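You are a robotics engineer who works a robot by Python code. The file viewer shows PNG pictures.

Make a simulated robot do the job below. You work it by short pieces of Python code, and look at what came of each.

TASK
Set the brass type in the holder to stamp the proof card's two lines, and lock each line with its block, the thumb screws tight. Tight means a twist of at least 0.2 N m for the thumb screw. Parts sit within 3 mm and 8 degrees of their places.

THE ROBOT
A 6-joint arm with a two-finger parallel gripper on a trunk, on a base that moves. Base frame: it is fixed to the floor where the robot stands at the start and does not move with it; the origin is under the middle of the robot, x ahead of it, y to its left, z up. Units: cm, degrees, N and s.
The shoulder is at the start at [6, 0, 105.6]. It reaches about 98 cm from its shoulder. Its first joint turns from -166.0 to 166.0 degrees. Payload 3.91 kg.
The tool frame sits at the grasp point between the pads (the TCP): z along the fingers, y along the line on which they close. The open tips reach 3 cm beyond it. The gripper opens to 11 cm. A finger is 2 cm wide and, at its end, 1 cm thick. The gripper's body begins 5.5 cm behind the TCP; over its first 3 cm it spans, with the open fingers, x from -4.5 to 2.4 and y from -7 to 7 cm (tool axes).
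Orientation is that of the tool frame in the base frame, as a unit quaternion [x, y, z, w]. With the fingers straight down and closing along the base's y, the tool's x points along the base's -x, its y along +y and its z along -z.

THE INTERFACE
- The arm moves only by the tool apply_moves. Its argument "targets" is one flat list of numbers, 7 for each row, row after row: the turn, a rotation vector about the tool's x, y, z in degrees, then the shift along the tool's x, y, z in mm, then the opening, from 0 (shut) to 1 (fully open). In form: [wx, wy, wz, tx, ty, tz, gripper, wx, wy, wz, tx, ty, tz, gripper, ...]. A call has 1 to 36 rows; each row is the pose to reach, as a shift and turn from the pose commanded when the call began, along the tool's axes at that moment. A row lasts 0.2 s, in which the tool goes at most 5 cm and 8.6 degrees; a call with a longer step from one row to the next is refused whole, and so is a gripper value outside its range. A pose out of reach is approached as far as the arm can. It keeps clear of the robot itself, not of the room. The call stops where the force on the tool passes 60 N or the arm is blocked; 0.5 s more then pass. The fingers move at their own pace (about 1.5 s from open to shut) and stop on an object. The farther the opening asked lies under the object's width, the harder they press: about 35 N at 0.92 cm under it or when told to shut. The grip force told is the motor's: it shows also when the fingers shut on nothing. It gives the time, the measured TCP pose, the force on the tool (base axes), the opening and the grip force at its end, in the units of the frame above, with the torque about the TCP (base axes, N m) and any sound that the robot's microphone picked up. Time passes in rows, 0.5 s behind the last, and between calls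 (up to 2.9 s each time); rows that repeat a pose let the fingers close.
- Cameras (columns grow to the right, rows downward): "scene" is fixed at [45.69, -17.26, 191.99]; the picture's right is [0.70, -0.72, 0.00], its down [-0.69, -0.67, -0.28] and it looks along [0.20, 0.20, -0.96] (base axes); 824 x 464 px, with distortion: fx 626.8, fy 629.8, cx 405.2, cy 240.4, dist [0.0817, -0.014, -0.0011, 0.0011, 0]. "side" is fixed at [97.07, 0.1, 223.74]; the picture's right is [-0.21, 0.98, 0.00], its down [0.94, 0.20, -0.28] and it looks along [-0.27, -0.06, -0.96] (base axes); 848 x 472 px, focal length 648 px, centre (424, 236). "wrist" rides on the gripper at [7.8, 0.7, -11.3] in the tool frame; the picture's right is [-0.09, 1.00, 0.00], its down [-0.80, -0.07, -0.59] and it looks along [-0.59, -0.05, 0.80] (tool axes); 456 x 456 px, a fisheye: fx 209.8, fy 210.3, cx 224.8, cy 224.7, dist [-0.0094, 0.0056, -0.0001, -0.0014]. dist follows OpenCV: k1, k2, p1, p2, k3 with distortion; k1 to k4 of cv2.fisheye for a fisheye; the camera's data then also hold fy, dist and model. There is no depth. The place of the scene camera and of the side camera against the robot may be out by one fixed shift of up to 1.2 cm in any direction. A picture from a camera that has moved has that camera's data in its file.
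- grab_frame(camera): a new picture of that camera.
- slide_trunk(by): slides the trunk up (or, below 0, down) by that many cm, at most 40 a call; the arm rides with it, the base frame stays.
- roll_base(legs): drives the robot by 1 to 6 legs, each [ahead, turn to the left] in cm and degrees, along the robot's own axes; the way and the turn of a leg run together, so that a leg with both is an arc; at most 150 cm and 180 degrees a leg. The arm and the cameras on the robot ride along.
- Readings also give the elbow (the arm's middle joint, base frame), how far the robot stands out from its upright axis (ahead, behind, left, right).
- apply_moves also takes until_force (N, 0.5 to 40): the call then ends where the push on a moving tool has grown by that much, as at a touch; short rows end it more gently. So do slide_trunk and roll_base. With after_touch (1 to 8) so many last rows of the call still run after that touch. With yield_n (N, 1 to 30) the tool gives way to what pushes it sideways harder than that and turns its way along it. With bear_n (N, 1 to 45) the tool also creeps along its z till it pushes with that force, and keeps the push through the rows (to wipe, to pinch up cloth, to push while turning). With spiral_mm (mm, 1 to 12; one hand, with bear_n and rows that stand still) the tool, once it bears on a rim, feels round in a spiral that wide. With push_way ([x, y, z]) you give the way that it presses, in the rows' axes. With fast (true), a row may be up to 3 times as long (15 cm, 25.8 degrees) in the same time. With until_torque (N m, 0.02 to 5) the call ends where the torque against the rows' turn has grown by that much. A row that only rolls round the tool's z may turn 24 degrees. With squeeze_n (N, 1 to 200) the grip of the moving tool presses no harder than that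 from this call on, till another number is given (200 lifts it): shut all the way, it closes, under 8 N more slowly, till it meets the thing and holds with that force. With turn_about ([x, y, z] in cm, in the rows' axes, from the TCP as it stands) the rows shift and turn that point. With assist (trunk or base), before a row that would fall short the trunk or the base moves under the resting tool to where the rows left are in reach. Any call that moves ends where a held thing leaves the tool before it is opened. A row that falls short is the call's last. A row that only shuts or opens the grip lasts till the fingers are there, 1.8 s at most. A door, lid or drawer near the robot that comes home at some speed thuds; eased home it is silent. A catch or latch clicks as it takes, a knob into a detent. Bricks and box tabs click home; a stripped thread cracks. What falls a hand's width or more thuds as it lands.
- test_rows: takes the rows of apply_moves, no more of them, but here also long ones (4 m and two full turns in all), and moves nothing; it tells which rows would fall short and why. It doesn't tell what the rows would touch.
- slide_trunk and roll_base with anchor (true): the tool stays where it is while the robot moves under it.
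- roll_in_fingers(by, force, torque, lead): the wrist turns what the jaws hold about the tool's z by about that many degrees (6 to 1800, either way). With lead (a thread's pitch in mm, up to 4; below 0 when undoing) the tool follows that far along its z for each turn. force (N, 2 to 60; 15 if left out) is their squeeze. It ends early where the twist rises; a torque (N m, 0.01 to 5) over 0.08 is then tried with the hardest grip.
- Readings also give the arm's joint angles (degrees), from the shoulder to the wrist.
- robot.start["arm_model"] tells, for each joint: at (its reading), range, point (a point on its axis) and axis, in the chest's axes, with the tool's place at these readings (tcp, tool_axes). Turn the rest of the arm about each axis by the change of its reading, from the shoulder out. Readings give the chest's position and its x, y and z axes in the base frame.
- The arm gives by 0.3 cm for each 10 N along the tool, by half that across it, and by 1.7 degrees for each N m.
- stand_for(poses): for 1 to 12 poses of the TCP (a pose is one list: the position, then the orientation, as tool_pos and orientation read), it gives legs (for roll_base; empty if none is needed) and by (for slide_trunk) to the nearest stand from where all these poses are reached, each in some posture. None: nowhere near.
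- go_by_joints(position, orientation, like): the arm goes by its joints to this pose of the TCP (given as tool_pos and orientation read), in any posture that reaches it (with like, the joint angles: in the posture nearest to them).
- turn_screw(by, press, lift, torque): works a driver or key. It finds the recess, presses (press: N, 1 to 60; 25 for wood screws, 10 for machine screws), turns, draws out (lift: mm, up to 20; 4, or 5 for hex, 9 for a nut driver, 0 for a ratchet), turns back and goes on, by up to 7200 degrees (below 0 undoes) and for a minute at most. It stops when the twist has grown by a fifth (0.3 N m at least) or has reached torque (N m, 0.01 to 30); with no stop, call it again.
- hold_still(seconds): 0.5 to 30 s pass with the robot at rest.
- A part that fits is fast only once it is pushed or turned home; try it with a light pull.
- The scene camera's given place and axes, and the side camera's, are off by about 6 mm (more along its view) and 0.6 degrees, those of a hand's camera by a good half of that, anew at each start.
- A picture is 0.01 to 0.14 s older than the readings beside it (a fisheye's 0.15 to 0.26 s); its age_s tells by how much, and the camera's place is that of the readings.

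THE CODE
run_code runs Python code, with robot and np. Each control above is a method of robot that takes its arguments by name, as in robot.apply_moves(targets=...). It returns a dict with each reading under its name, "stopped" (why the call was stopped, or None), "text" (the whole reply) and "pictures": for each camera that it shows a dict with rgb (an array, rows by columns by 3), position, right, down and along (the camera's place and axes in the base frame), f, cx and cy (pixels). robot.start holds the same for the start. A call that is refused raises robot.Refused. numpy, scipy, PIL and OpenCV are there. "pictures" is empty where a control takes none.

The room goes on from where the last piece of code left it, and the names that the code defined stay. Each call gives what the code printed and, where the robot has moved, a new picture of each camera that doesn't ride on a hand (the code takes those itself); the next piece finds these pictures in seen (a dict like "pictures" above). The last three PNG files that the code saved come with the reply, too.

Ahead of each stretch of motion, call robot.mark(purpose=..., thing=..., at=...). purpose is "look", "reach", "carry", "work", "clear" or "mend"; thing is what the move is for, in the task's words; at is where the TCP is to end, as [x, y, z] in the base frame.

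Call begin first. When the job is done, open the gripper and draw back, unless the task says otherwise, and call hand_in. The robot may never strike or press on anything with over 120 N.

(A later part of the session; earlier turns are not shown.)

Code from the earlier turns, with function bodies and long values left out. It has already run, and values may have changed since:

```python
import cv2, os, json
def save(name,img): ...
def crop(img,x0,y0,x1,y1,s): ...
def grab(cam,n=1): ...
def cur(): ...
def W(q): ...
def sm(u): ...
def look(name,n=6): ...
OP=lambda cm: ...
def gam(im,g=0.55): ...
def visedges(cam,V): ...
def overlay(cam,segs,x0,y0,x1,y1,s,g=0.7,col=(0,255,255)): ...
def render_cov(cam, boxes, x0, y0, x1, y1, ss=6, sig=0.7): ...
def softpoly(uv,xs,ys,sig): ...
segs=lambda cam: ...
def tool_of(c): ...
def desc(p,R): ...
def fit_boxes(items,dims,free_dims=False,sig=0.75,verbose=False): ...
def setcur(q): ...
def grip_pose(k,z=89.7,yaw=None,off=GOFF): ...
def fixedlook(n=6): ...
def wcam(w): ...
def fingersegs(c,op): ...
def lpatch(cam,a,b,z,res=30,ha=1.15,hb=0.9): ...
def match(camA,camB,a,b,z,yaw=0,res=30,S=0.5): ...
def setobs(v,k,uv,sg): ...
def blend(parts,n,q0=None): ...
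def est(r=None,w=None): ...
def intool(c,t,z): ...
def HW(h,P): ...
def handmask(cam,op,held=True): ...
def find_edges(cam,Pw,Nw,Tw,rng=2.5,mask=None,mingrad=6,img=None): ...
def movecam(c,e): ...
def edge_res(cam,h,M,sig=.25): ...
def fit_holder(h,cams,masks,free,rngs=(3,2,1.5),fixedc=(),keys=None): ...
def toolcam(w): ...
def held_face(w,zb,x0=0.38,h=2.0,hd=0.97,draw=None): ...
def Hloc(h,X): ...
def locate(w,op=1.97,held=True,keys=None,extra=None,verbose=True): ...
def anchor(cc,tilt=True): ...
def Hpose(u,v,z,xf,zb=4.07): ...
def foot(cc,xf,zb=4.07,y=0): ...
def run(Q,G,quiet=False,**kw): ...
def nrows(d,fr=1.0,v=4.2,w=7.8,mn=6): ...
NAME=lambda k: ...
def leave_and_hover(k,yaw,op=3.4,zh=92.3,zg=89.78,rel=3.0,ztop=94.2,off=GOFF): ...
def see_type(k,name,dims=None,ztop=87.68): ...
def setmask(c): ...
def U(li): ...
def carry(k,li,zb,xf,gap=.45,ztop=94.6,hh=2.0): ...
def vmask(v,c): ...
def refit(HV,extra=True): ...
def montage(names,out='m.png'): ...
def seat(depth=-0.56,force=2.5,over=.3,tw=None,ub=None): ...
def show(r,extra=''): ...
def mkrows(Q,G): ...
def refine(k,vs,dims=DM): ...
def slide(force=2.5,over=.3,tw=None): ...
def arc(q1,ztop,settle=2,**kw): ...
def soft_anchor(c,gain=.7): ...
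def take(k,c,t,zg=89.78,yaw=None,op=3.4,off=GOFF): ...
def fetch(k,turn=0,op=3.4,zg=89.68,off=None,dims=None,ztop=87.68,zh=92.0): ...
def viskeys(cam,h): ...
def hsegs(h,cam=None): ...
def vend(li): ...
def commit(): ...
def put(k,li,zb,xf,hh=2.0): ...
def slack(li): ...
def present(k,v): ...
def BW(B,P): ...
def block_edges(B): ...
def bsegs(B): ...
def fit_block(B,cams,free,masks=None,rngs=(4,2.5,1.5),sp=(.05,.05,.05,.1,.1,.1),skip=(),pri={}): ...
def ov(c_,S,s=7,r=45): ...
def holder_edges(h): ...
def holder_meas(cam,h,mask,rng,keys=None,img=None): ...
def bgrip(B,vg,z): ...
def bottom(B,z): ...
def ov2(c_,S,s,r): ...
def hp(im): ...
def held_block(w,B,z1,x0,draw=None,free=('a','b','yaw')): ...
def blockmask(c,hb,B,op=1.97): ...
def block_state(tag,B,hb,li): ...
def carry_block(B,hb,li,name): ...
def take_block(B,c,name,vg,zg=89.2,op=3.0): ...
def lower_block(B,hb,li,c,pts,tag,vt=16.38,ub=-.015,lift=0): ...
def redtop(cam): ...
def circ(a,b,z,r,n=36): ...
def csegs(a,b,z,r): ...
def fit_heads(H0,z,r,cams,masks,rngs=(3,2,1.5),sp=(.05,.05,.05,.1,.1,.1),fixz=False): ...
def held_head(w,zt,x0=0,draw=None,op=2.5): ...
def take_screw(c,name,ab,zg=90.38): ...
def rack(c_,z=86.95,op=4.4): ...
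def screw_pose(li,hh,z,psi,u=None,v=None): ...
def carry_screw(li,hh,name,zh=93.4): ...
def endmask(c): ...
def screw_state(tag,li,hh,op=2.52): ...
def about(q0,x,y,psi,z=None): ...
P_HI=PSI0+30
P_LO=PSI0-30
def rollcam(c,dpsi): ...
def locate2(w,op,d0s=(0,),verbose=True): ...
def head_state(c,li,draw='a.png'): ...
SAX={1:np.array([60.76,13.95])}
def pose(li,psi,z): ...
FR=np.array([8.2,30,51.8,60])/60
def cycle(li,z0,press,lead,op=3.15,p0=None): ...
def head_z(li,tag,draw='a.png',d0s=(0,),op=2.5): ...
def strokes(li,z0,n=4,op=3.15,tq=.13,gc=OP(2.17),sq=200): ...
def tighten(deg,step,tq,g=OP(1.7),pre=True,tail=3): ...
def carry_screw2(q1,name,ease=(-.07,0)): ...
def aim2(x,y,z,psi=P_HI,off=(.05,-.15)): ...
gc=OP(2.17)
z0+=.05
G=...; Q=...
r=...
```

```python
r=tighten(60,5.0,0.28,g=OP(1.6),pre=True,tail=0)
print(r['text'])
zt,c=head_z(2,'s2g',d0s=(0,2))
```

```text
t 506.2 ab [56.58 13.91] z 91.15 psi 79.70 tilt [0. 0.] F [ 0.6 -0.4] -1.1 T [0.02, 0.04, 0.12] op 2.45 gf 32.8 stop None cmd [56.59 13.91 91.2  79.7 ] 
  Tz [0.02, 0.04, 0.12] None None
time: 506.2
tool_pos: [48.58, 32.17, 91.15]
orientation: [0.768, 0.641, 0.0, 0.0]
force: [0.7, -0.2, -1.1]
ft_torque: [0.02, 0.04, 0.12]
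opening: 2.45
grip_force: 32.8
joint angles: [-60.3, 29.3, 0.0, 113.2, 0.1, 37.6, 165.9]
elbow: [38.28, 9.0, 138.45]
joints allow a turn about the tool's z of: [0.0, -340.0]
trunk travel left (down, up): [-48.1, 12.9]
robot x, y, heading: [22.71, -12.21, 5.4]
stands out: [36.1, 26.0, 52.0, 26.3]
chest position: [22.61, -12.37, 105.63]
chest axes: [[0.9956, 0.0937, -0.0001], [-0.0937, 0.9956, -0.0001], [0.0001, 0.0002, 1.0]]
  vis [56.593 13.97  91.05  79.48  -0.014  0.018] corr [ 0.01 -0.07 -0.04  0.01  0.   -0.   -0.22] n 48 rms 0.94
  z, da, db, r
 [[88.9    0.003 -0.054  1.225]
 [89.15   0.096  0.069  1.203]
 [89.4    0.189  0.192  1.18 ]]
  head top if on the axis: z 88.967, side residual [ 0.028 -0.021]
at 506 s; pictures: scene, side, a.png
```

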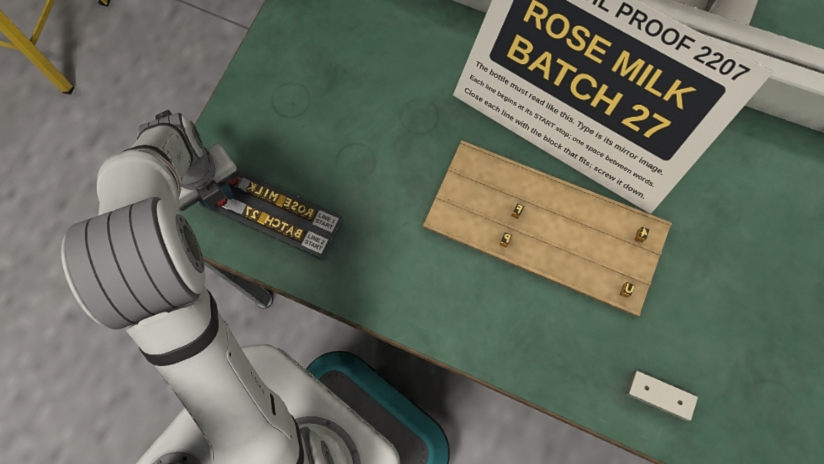

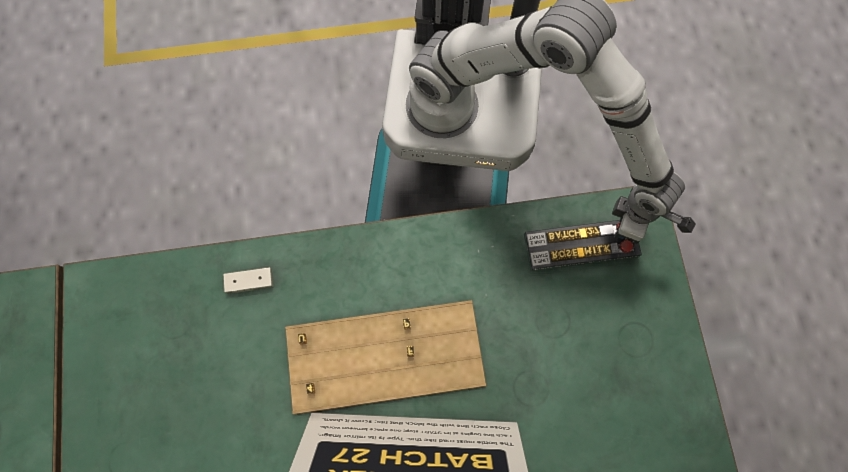

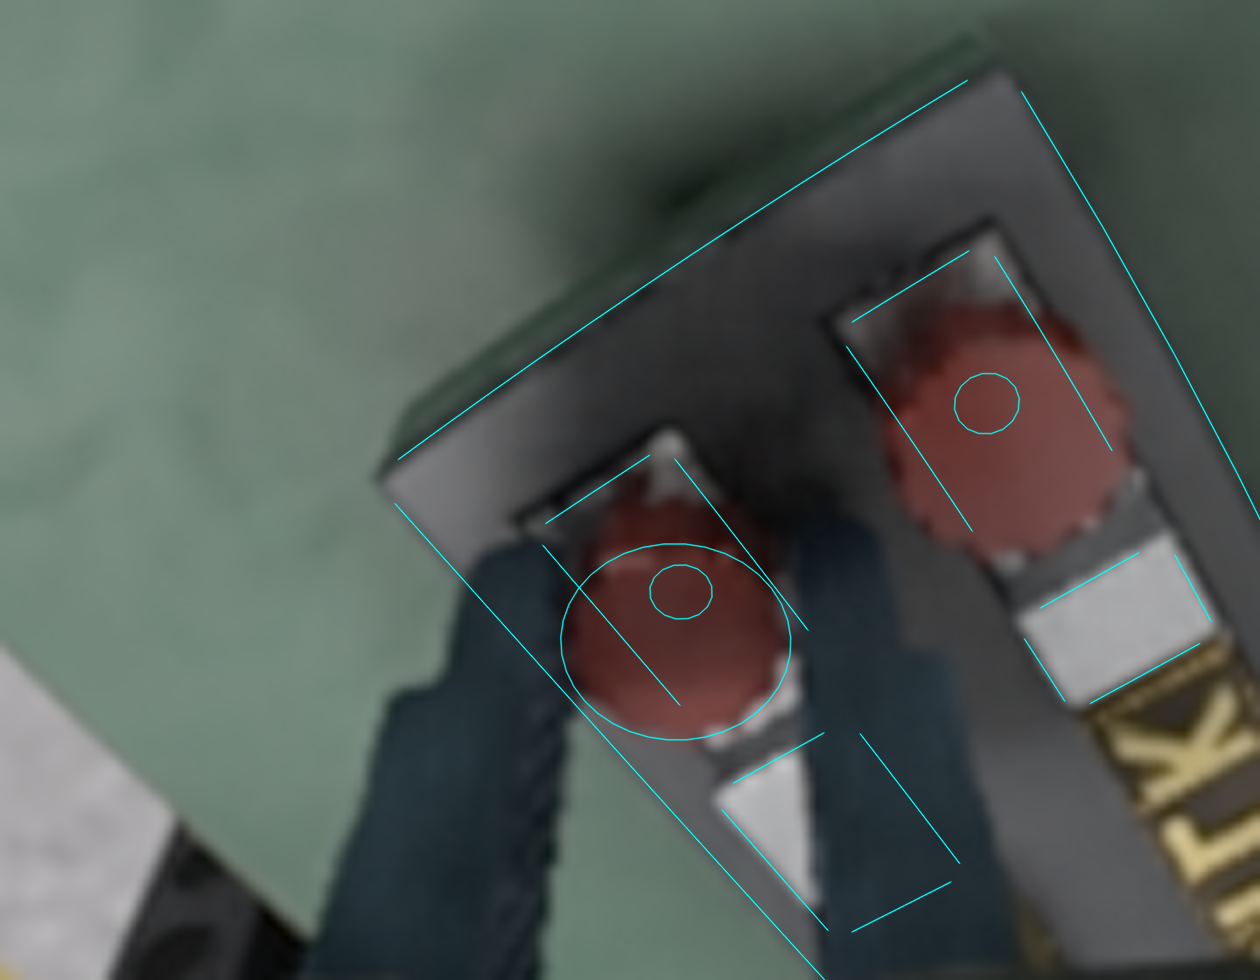

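```python
q0=cur()
Q=[q0]+[np.r_[q0[:3],p] for p in(P_LO+21,P_LO+43,P_HI,P_HI)]
r=run(Q,[OP(3.0)]*4+[OP(1.6)])
base=r['ft_torque'][2]
r=tighten(60,5.0,float(np.clip(0.42-base,.15,.45)),g=OP(1.6),pre=False,tail=0)
print(r['text'])
zt,c=head_z(2,'s2h',d0s=(0,2))
```

```text
t 508.8 ab [56.56 13.89] z 91.26 psi 139.50 tilt [ 0.09 -0.07] F [-2.2 -0.1] 1.7 T [-0.01, -0.06, 0.02] op 2.47 gf 28.0 stop None cmd [ 56.59  13.91  91.2  139.7 ] 
t 513.9 ab [56.64 13.9 ] z 91.14 psi 80.18 tilt [-0.08  0.21] F [-1.2  0.2] 1.0 T [0.03, 0.05, 0.0] op 2.41 gf 35.0 stop stopped in row 12: the torque grew by the amount asked; the commanded  cmd [56.64 13.9  91.14 80.18] 
  Tz [0.03, 0.05, 0.0] stopped in row 12: the torque grew by the amount asked; the commanded pose is now the measured one None
time: 513.9
tool_pos: [48.64, 32.18, 91.14]
orientation: [0.765, 0.644, 0.0, -0.002]
force: [-1.2, -0.2, 1.0]
ft_torque: [0.03, 0.05, 0.0]
opening: 2.41
grip_force: 35.0
joint angles: [-60.1, 29.1, 0.0, 113.4, 0.5, 37.4, 165.1]
elbow: [37.97, 8.77, 138.78]
joints allow a turn about the tool's z of: [0.0, -330.0]
trunk travel left (down, up): [-48.1, 12.9]
robot x, y, heading: [22.71, -12.21, 5.4]
stands out: [36.0, 26.0, 51.9, 26.3]
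chest position: [22.6, -12.38, 105.63]
chest axes: [[0.9956, 0.0937, 0.0], [-0.0937, 0.9956, -0.0001], [0.0, 0.0, 1.0]]
stopped in row 12: the torque grew by the amount asked; the commanded pose is now the measured one
  vis [56.541 13.861 91.117 79.762 -0.037  0.245] corr [-0.01 -0.09 -0.01  0.01 -0.01 -0.   -0.33] n 49 rms 0.72
  z, da, db, r
 [[88.9   -0.03  -0.07   1.2  ]
 [89.15   0.061  0.05   1.178]
 [89.4    0.153  0.169  1.156]]
  head top if on the axis: z 89.023, side residual [ 0.015 -0.011]
at 514 s; pictures: scene, side, a.png
```

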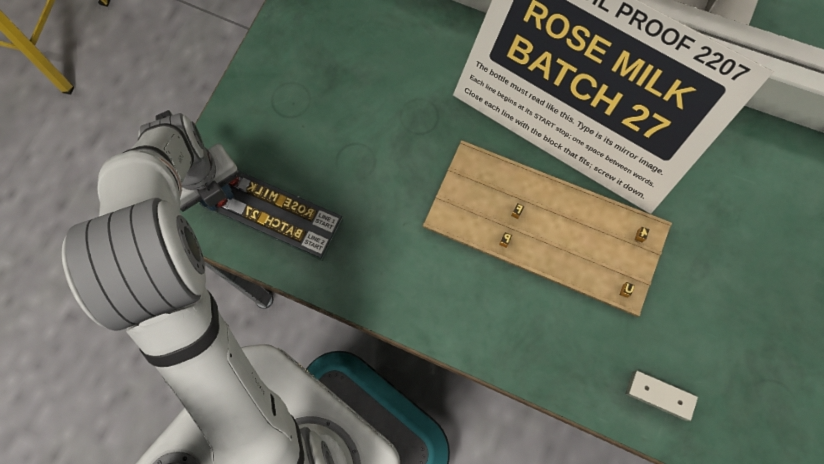

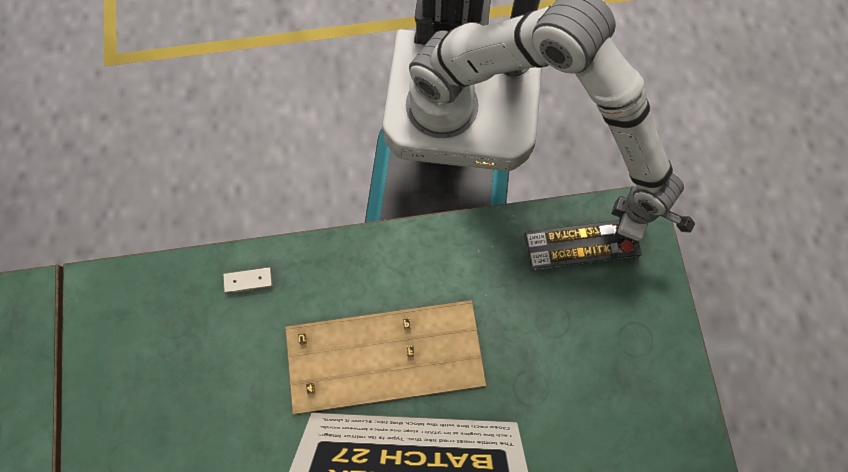

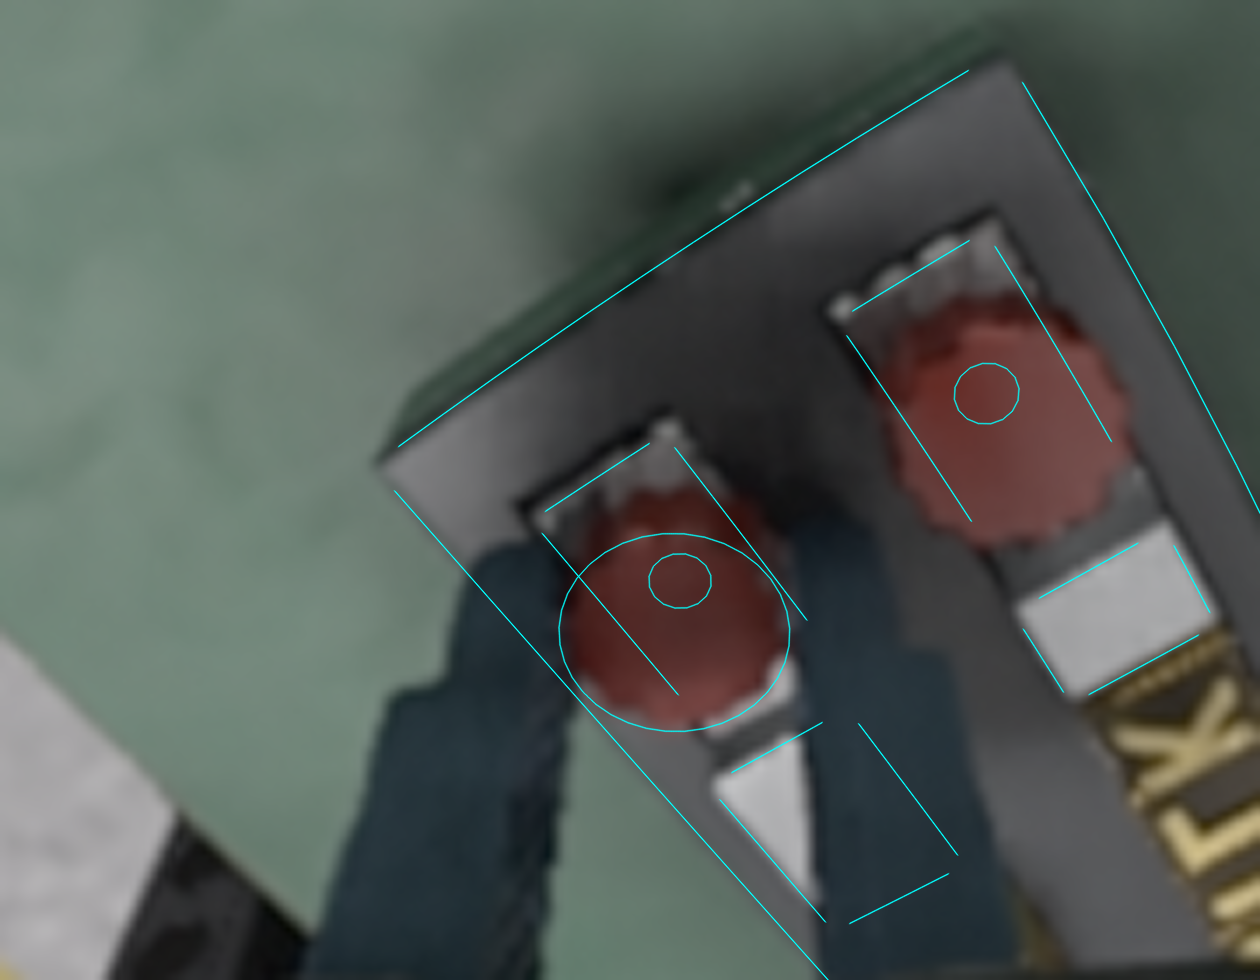

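```python
q0=cur()
Q=[q0]+[np.r_[q0[:3],p] for p in(q0[3]+20,q0[3]+40,q0[3]+40)]
r=run(Q,[OP(3.0)]*3+[OP(1.6)])
base=r['ft_torque'][2]; p_start=cur()[3]
r=tighten(24,2.0,float(np.clip(0.34-base,.12,.45)),g=OP(1.6),pre=False,tail=0)
print(r['text']); print('base',base,'turned',p_start-cur()[3])
zt,c=head_z(2,'s2i',d0s=(0,2))
```

```text
t 515.9 ab [56.7  13.93] z 91.1 psi 120.41 tilt [-0.24  0.1 ] F [1.6 0.3] 0.5 T [-0.03, 0.01, 0.04] op 2.41 gf 28.0 stop None cmd [ 56.64  13.9   91.14 120.18] 
t 516.7 ab [56.7  13.93] z 91.1 psi 119.59 tilt [0.01 0.16] F [ 0.  -0.2] 0.4 T [0.01, -0.01, -0.17] op 2.46 gf 28.7 stop stopped in row 3: the torque grew by the amount asked; the commanded p cmd [ 56.7   13.93  91.1  119.59] 
  Tz [0.01, -0.01, -0.17] stopped in row 3: the torque grew by the amount asked; the commanded pose is now the measured one None
time: 516.7
tool_pos: [48.69, 32.23, 91.1]
orientation: [0.503, 0.864, 0.001, -0.001]
force: [0.1, -0.2, 0.4]
ft_torque: [0.01, -0.01, -0.17]
opening: 2.46
grip_force: 28.7
joint angles: [-60.1, 29.2, 0.0, 113.3, 0.3, 37.4, 125.7]
elbow: [37.99, 8.88, 138.82]
joints allow a turn about the tool's z of: [40.0, -290.0]
trunk travel left (down, up): [-48.1, 12.9]
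robot x, y, heading: [22.71, -12.21, 5.4]
stands out: [36.1, 26.0, 51.9, 26.3]
chest position: [22.6, -12.38, 105.63]
chest axes: [[0.9956, 0.0937, 0.0], [-0.0937, 0.9956, 0.0], [0.0, 0.0, 1.0]]
stopped in row 3: the torque grew by the amount asked; the commanded pose is now the measured one
base 0.04 turned 0.5969471976712128
  vis [ 56.574  13.873  91.154 119.069  -0.029   0.179] corr [-0.04 -0.08  0.02 -0.01  0.   -0.   -0.5 ] n 32 rms 0.39
  z, da, db, r
 [[88.9    0.    -0.085  1.283]
 [89.15  -0.005  0.066  1.26 ]
 [89.4   -0.011  0.216  1.236]]
  head top if on the axis: z 89.041, side residual [-0.003 -0.   ]
at 517 s; pictures: scene, side, a.png
```

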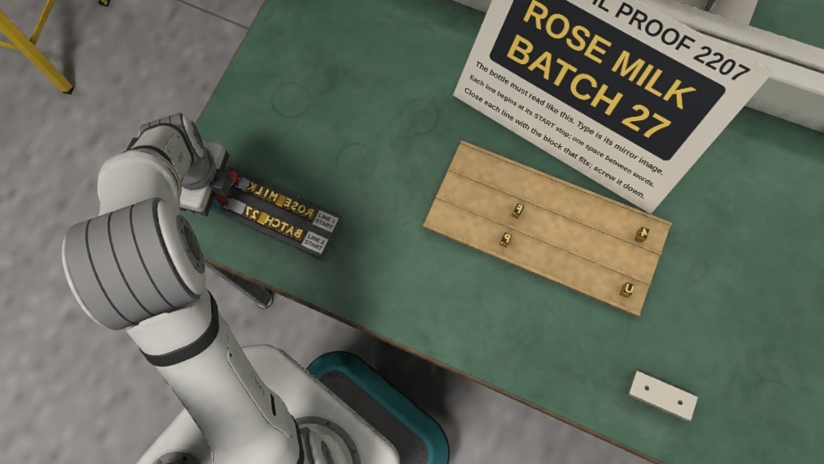

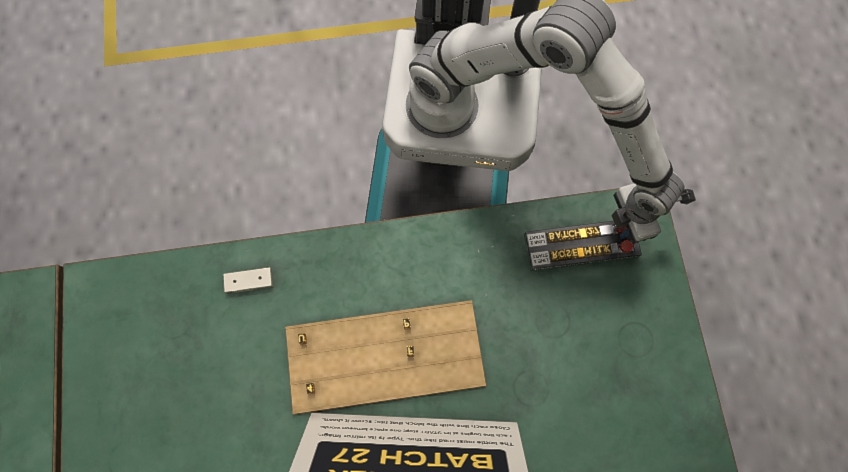

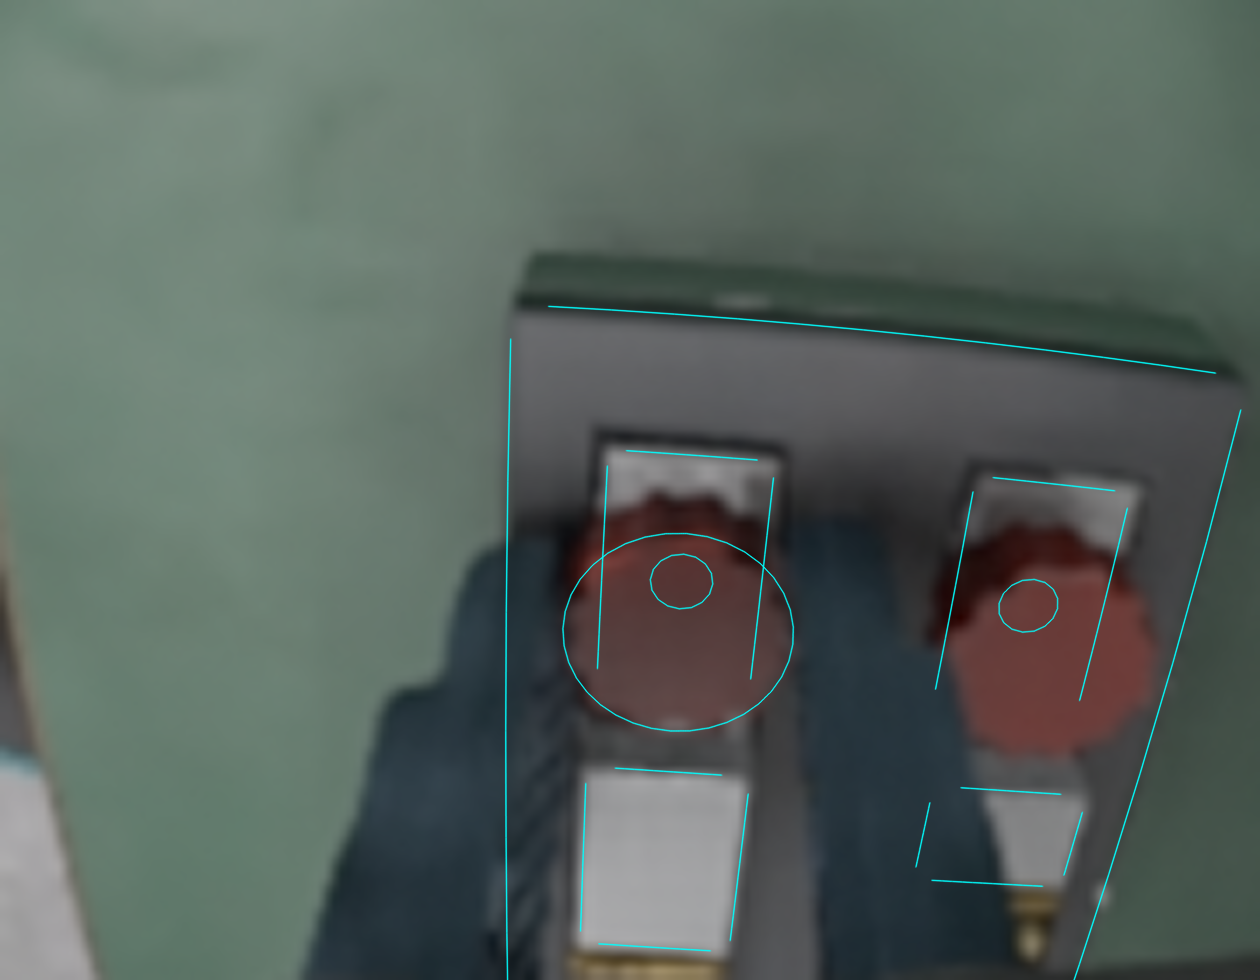

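```python
q0=cur(); q1=np.array([51.5,16.5,105.0,q0[3]])
robot.mark(purpose='clear',thing='thumb screw for line 2',at=W(q1).tolist())
n=9; k=np.arange(1,n+1)
Q=np.tile(q0,(n,1)); Q[:,2]+=sm(k/n)*(q1[2]-q0[2]); Q[:,:2]+=sm((k-3)/(n-3))[:,None]*(q1-q0)[:2]
print(Q.round(2))
G=[OP(3.0)]+[OP(3.0)]*4+[OP(7)]*(n-4)
r=run(np.vstack([q0,Q]),G)
print(r['text'])
w=look('fin',12); sc=grab('scene',16); sd=grab('side',16)
save('a.png',gam(crop(np.clip(w['avg'],0,255).astype(np.uint8),130,60,370,260,5),.8))
save('b.png',gam(crop(np.clip(sc['avg'],0,255).astype(np.uint8),190,150,350,270,8),.8))
save('c.png',gam(crop(np.clip(sd['avg'],0,255).astype(np.uint8),515,205,655,285,9),.8))
```

```text
[[ 56.7   13.93  91.58 119.59]
 [ 56.7   13.93  92.85 119.59]
 [ 56.7   13.93  94.7  119.59]
 [ 56.32  14.12  96.9  119.59]
 [ 55.36  14.6   99.2  119.59]
 [ 54.1   15.22 101.4  119.59]
 [ 52.85  15.83 103.25 119.59]
 [ 51.89  16.31 104.52 119.59]
 [ 51.5   16.5  105.   119.59]]
t 519.9 ab [51.41 16.35] z 105.01 psi 119.74 tilt [-0.06  0.25] F [0.  0.1] 0.9 T [-0.01, 0.0, 0.0] op 6.94 gf 0.1 stop None cmd [ 51.5   16.5  105.   119.59] 
time: 519.9
tool_pos: [42.89, 32.72, 105.01]
orientation: [0.502, 0.865, 0.001, -0.002]
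force: [0.0, 0.1, 0.9]
ft_torque: [-0.01, 0.0, 0.0]
opening: 6.94
grip_force: 0.1
joint angles: [-66.8, 15.2, 0.0, 109.2, 0.2, 55.5, 132.4]
elbow: [32.89, 1.47, 143.28]
joints allow a turn about the tool's z of: [40.0, -300.0]
trunk travel left (down, up): [-48.1, 12.9]
robot x, y, heading: [22.71, -12.21, 5.4]
stands out: [30.6, 26.0, 53.0, 26.3]
chest position: [22.6, -12.37, 105.63]
chest axes: [[0.9956, 0.0937, -0.0001], [-0.0937, 0.9956, -0.0001], [0.0, 0.0001, 1.0]]
at 520 s; pictures: scene, side, a.png, b.png, c.png
```

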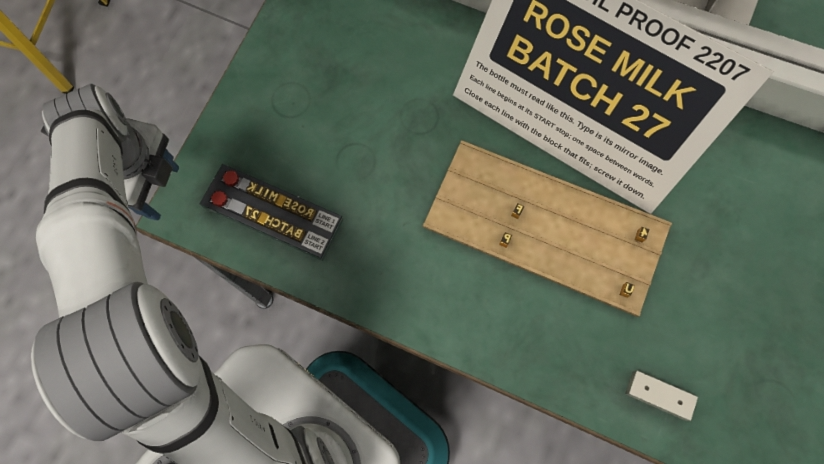

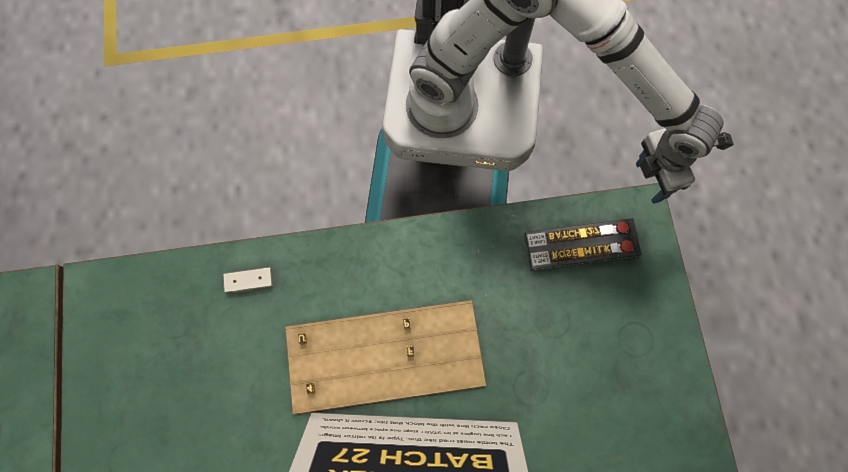

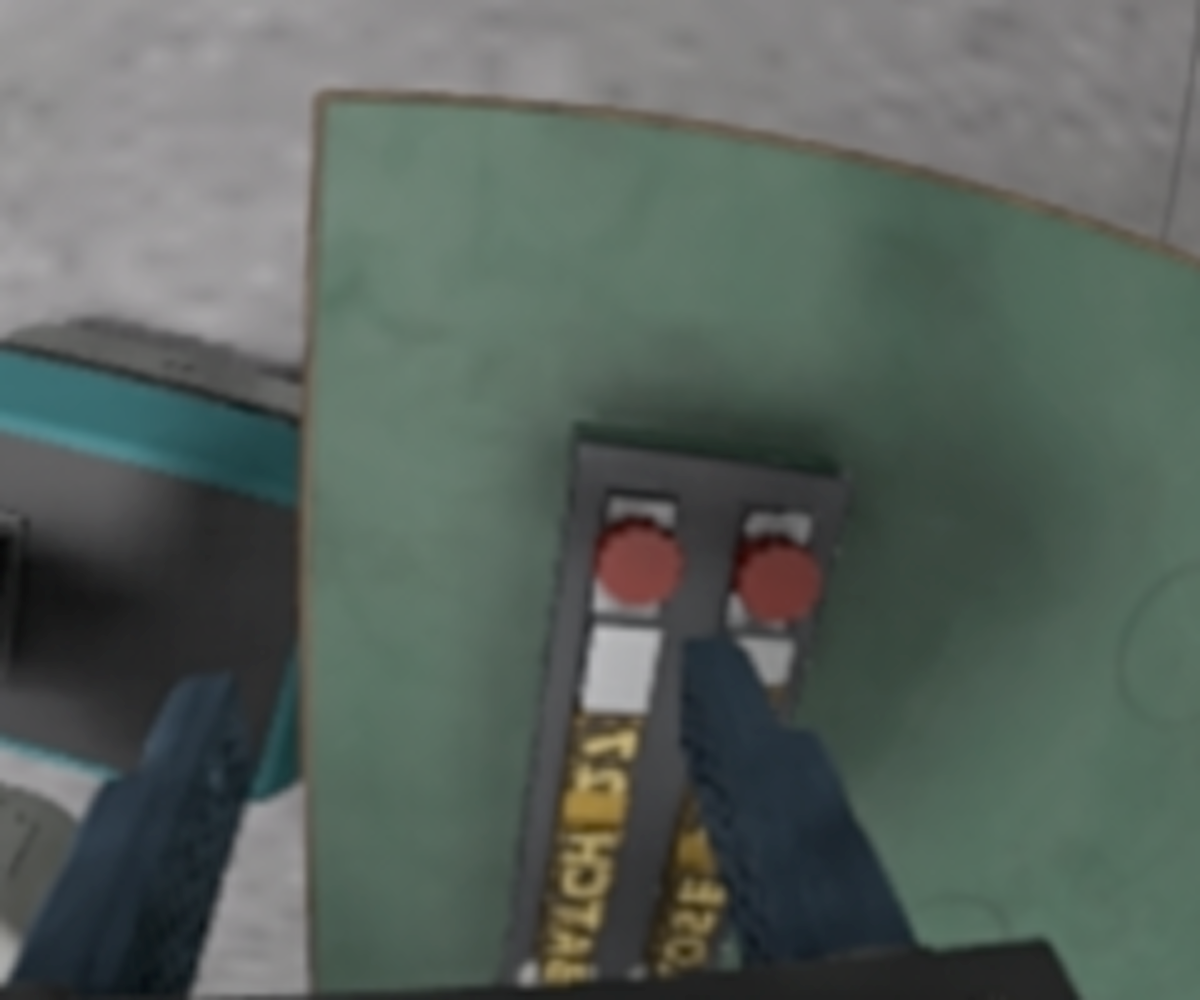

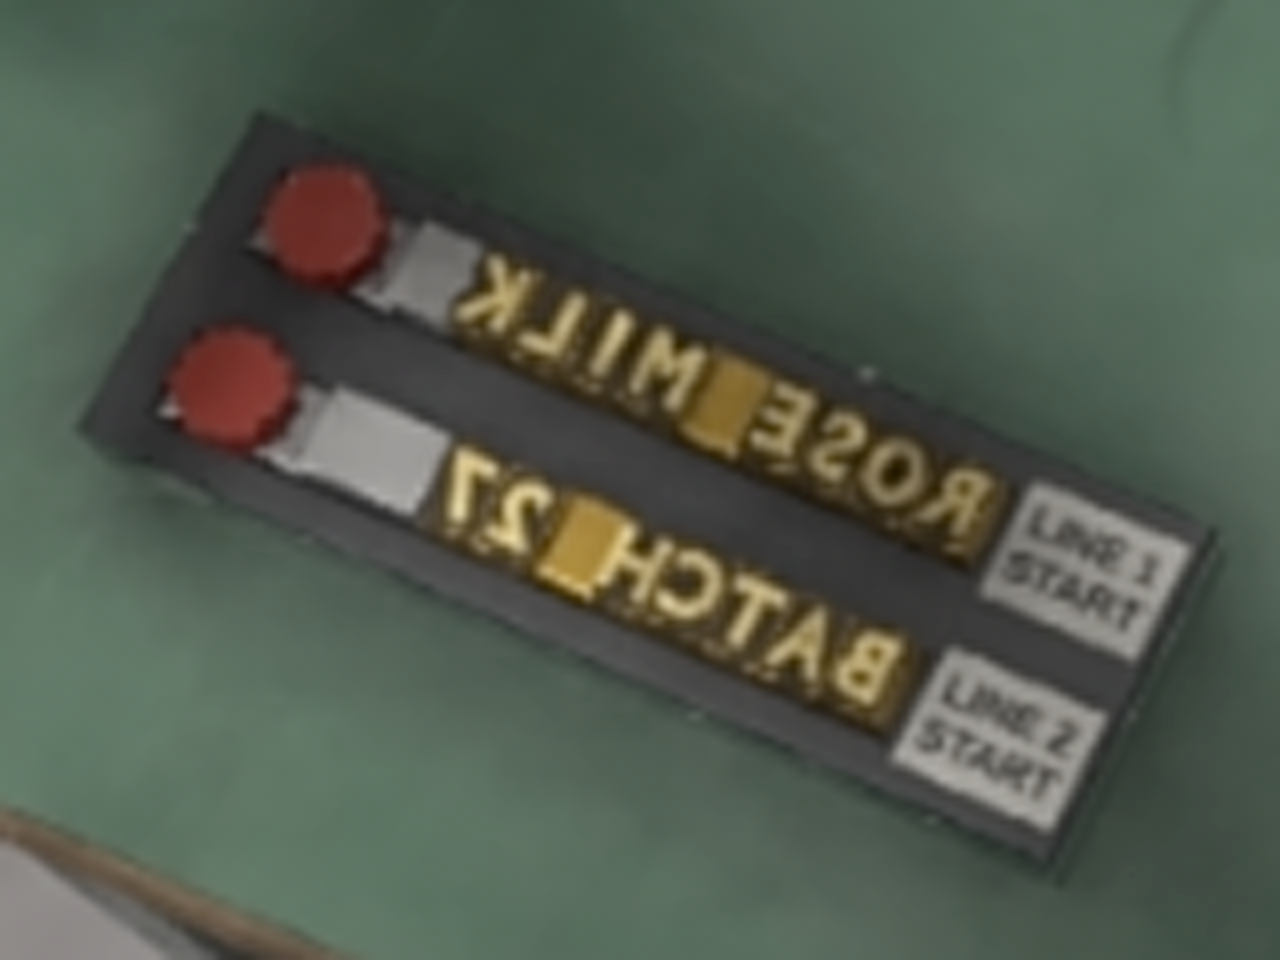

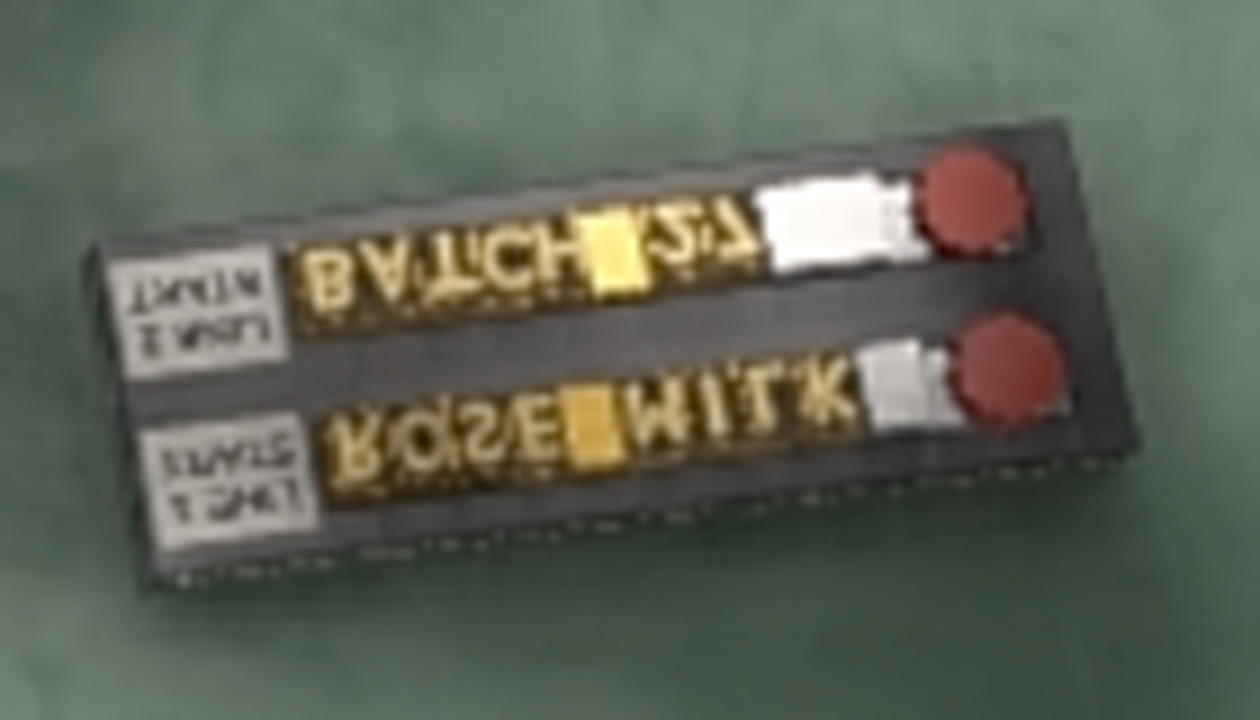

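```python
A=np.clip(sc['avg'],0,255).astype(np.uint8)
M=cv2.getRotationMatrix2D((270,212),23,8); M[:,2]+=[640-270,260-212]
save('a.png',gam(cv2.warpAffine(A,M,(1280,520),flags=cv2.INTER_CUBIC)[:,::-1].copy(),.8))
p0=robot.start.get('pictures',{})
print(list(p0))
if 'scene' in p0:
    save('b.png',np.vstack([p0['scene']['rgb'],A]))
```

```text
['scene', 'wrist', 'side']
at 520 s; pictures: a.png, b.png
```

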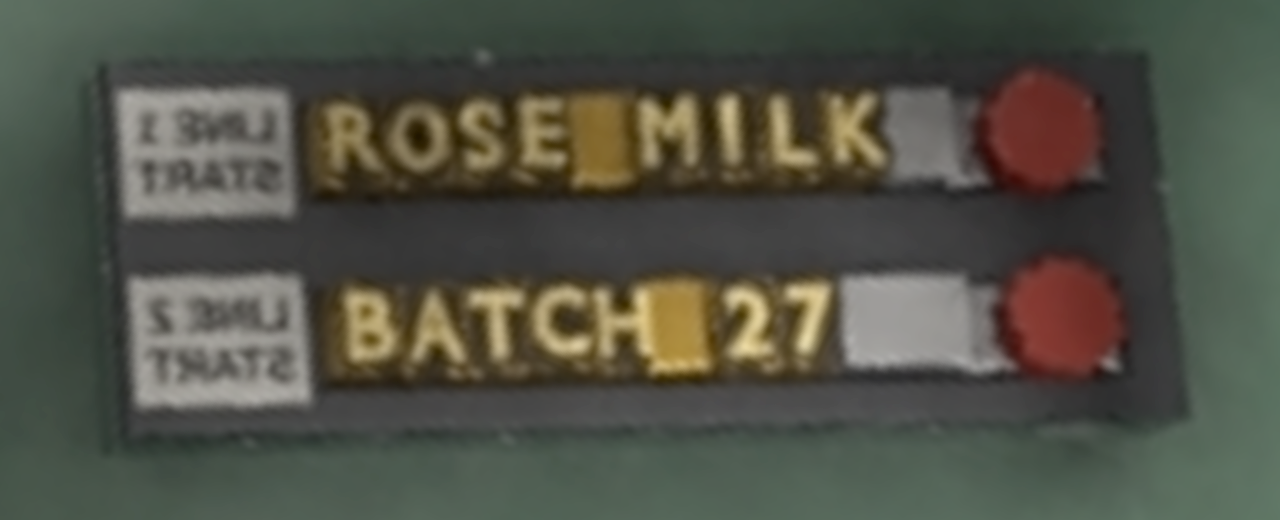

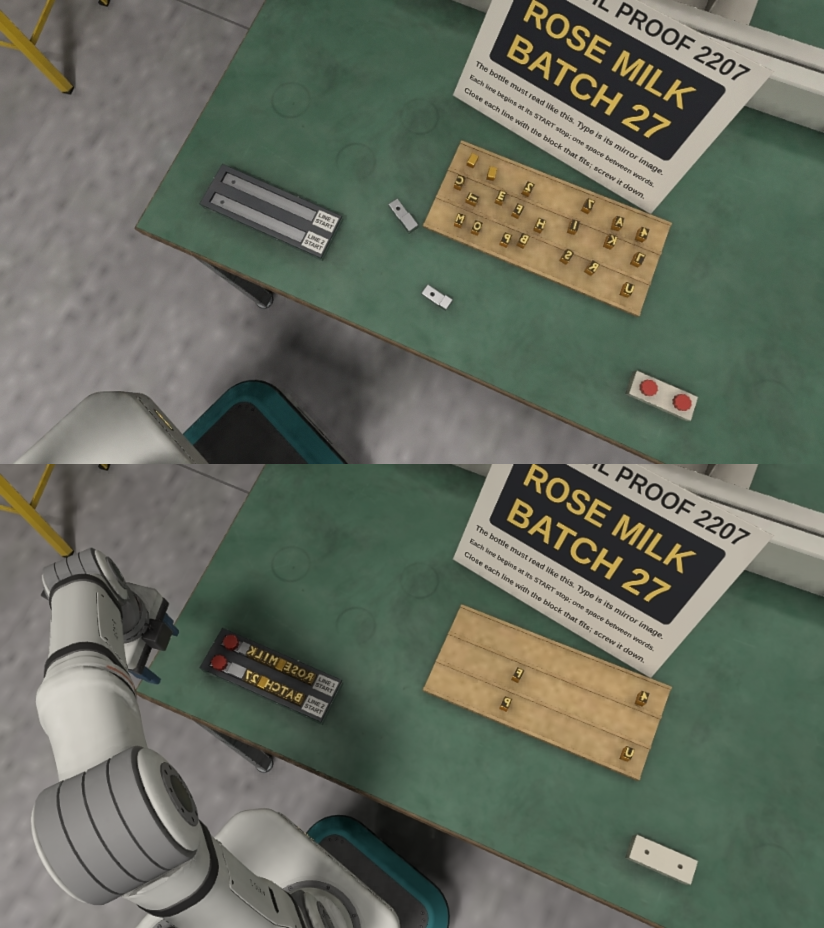

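Request:
hand_in()

```text
Handed in.
```

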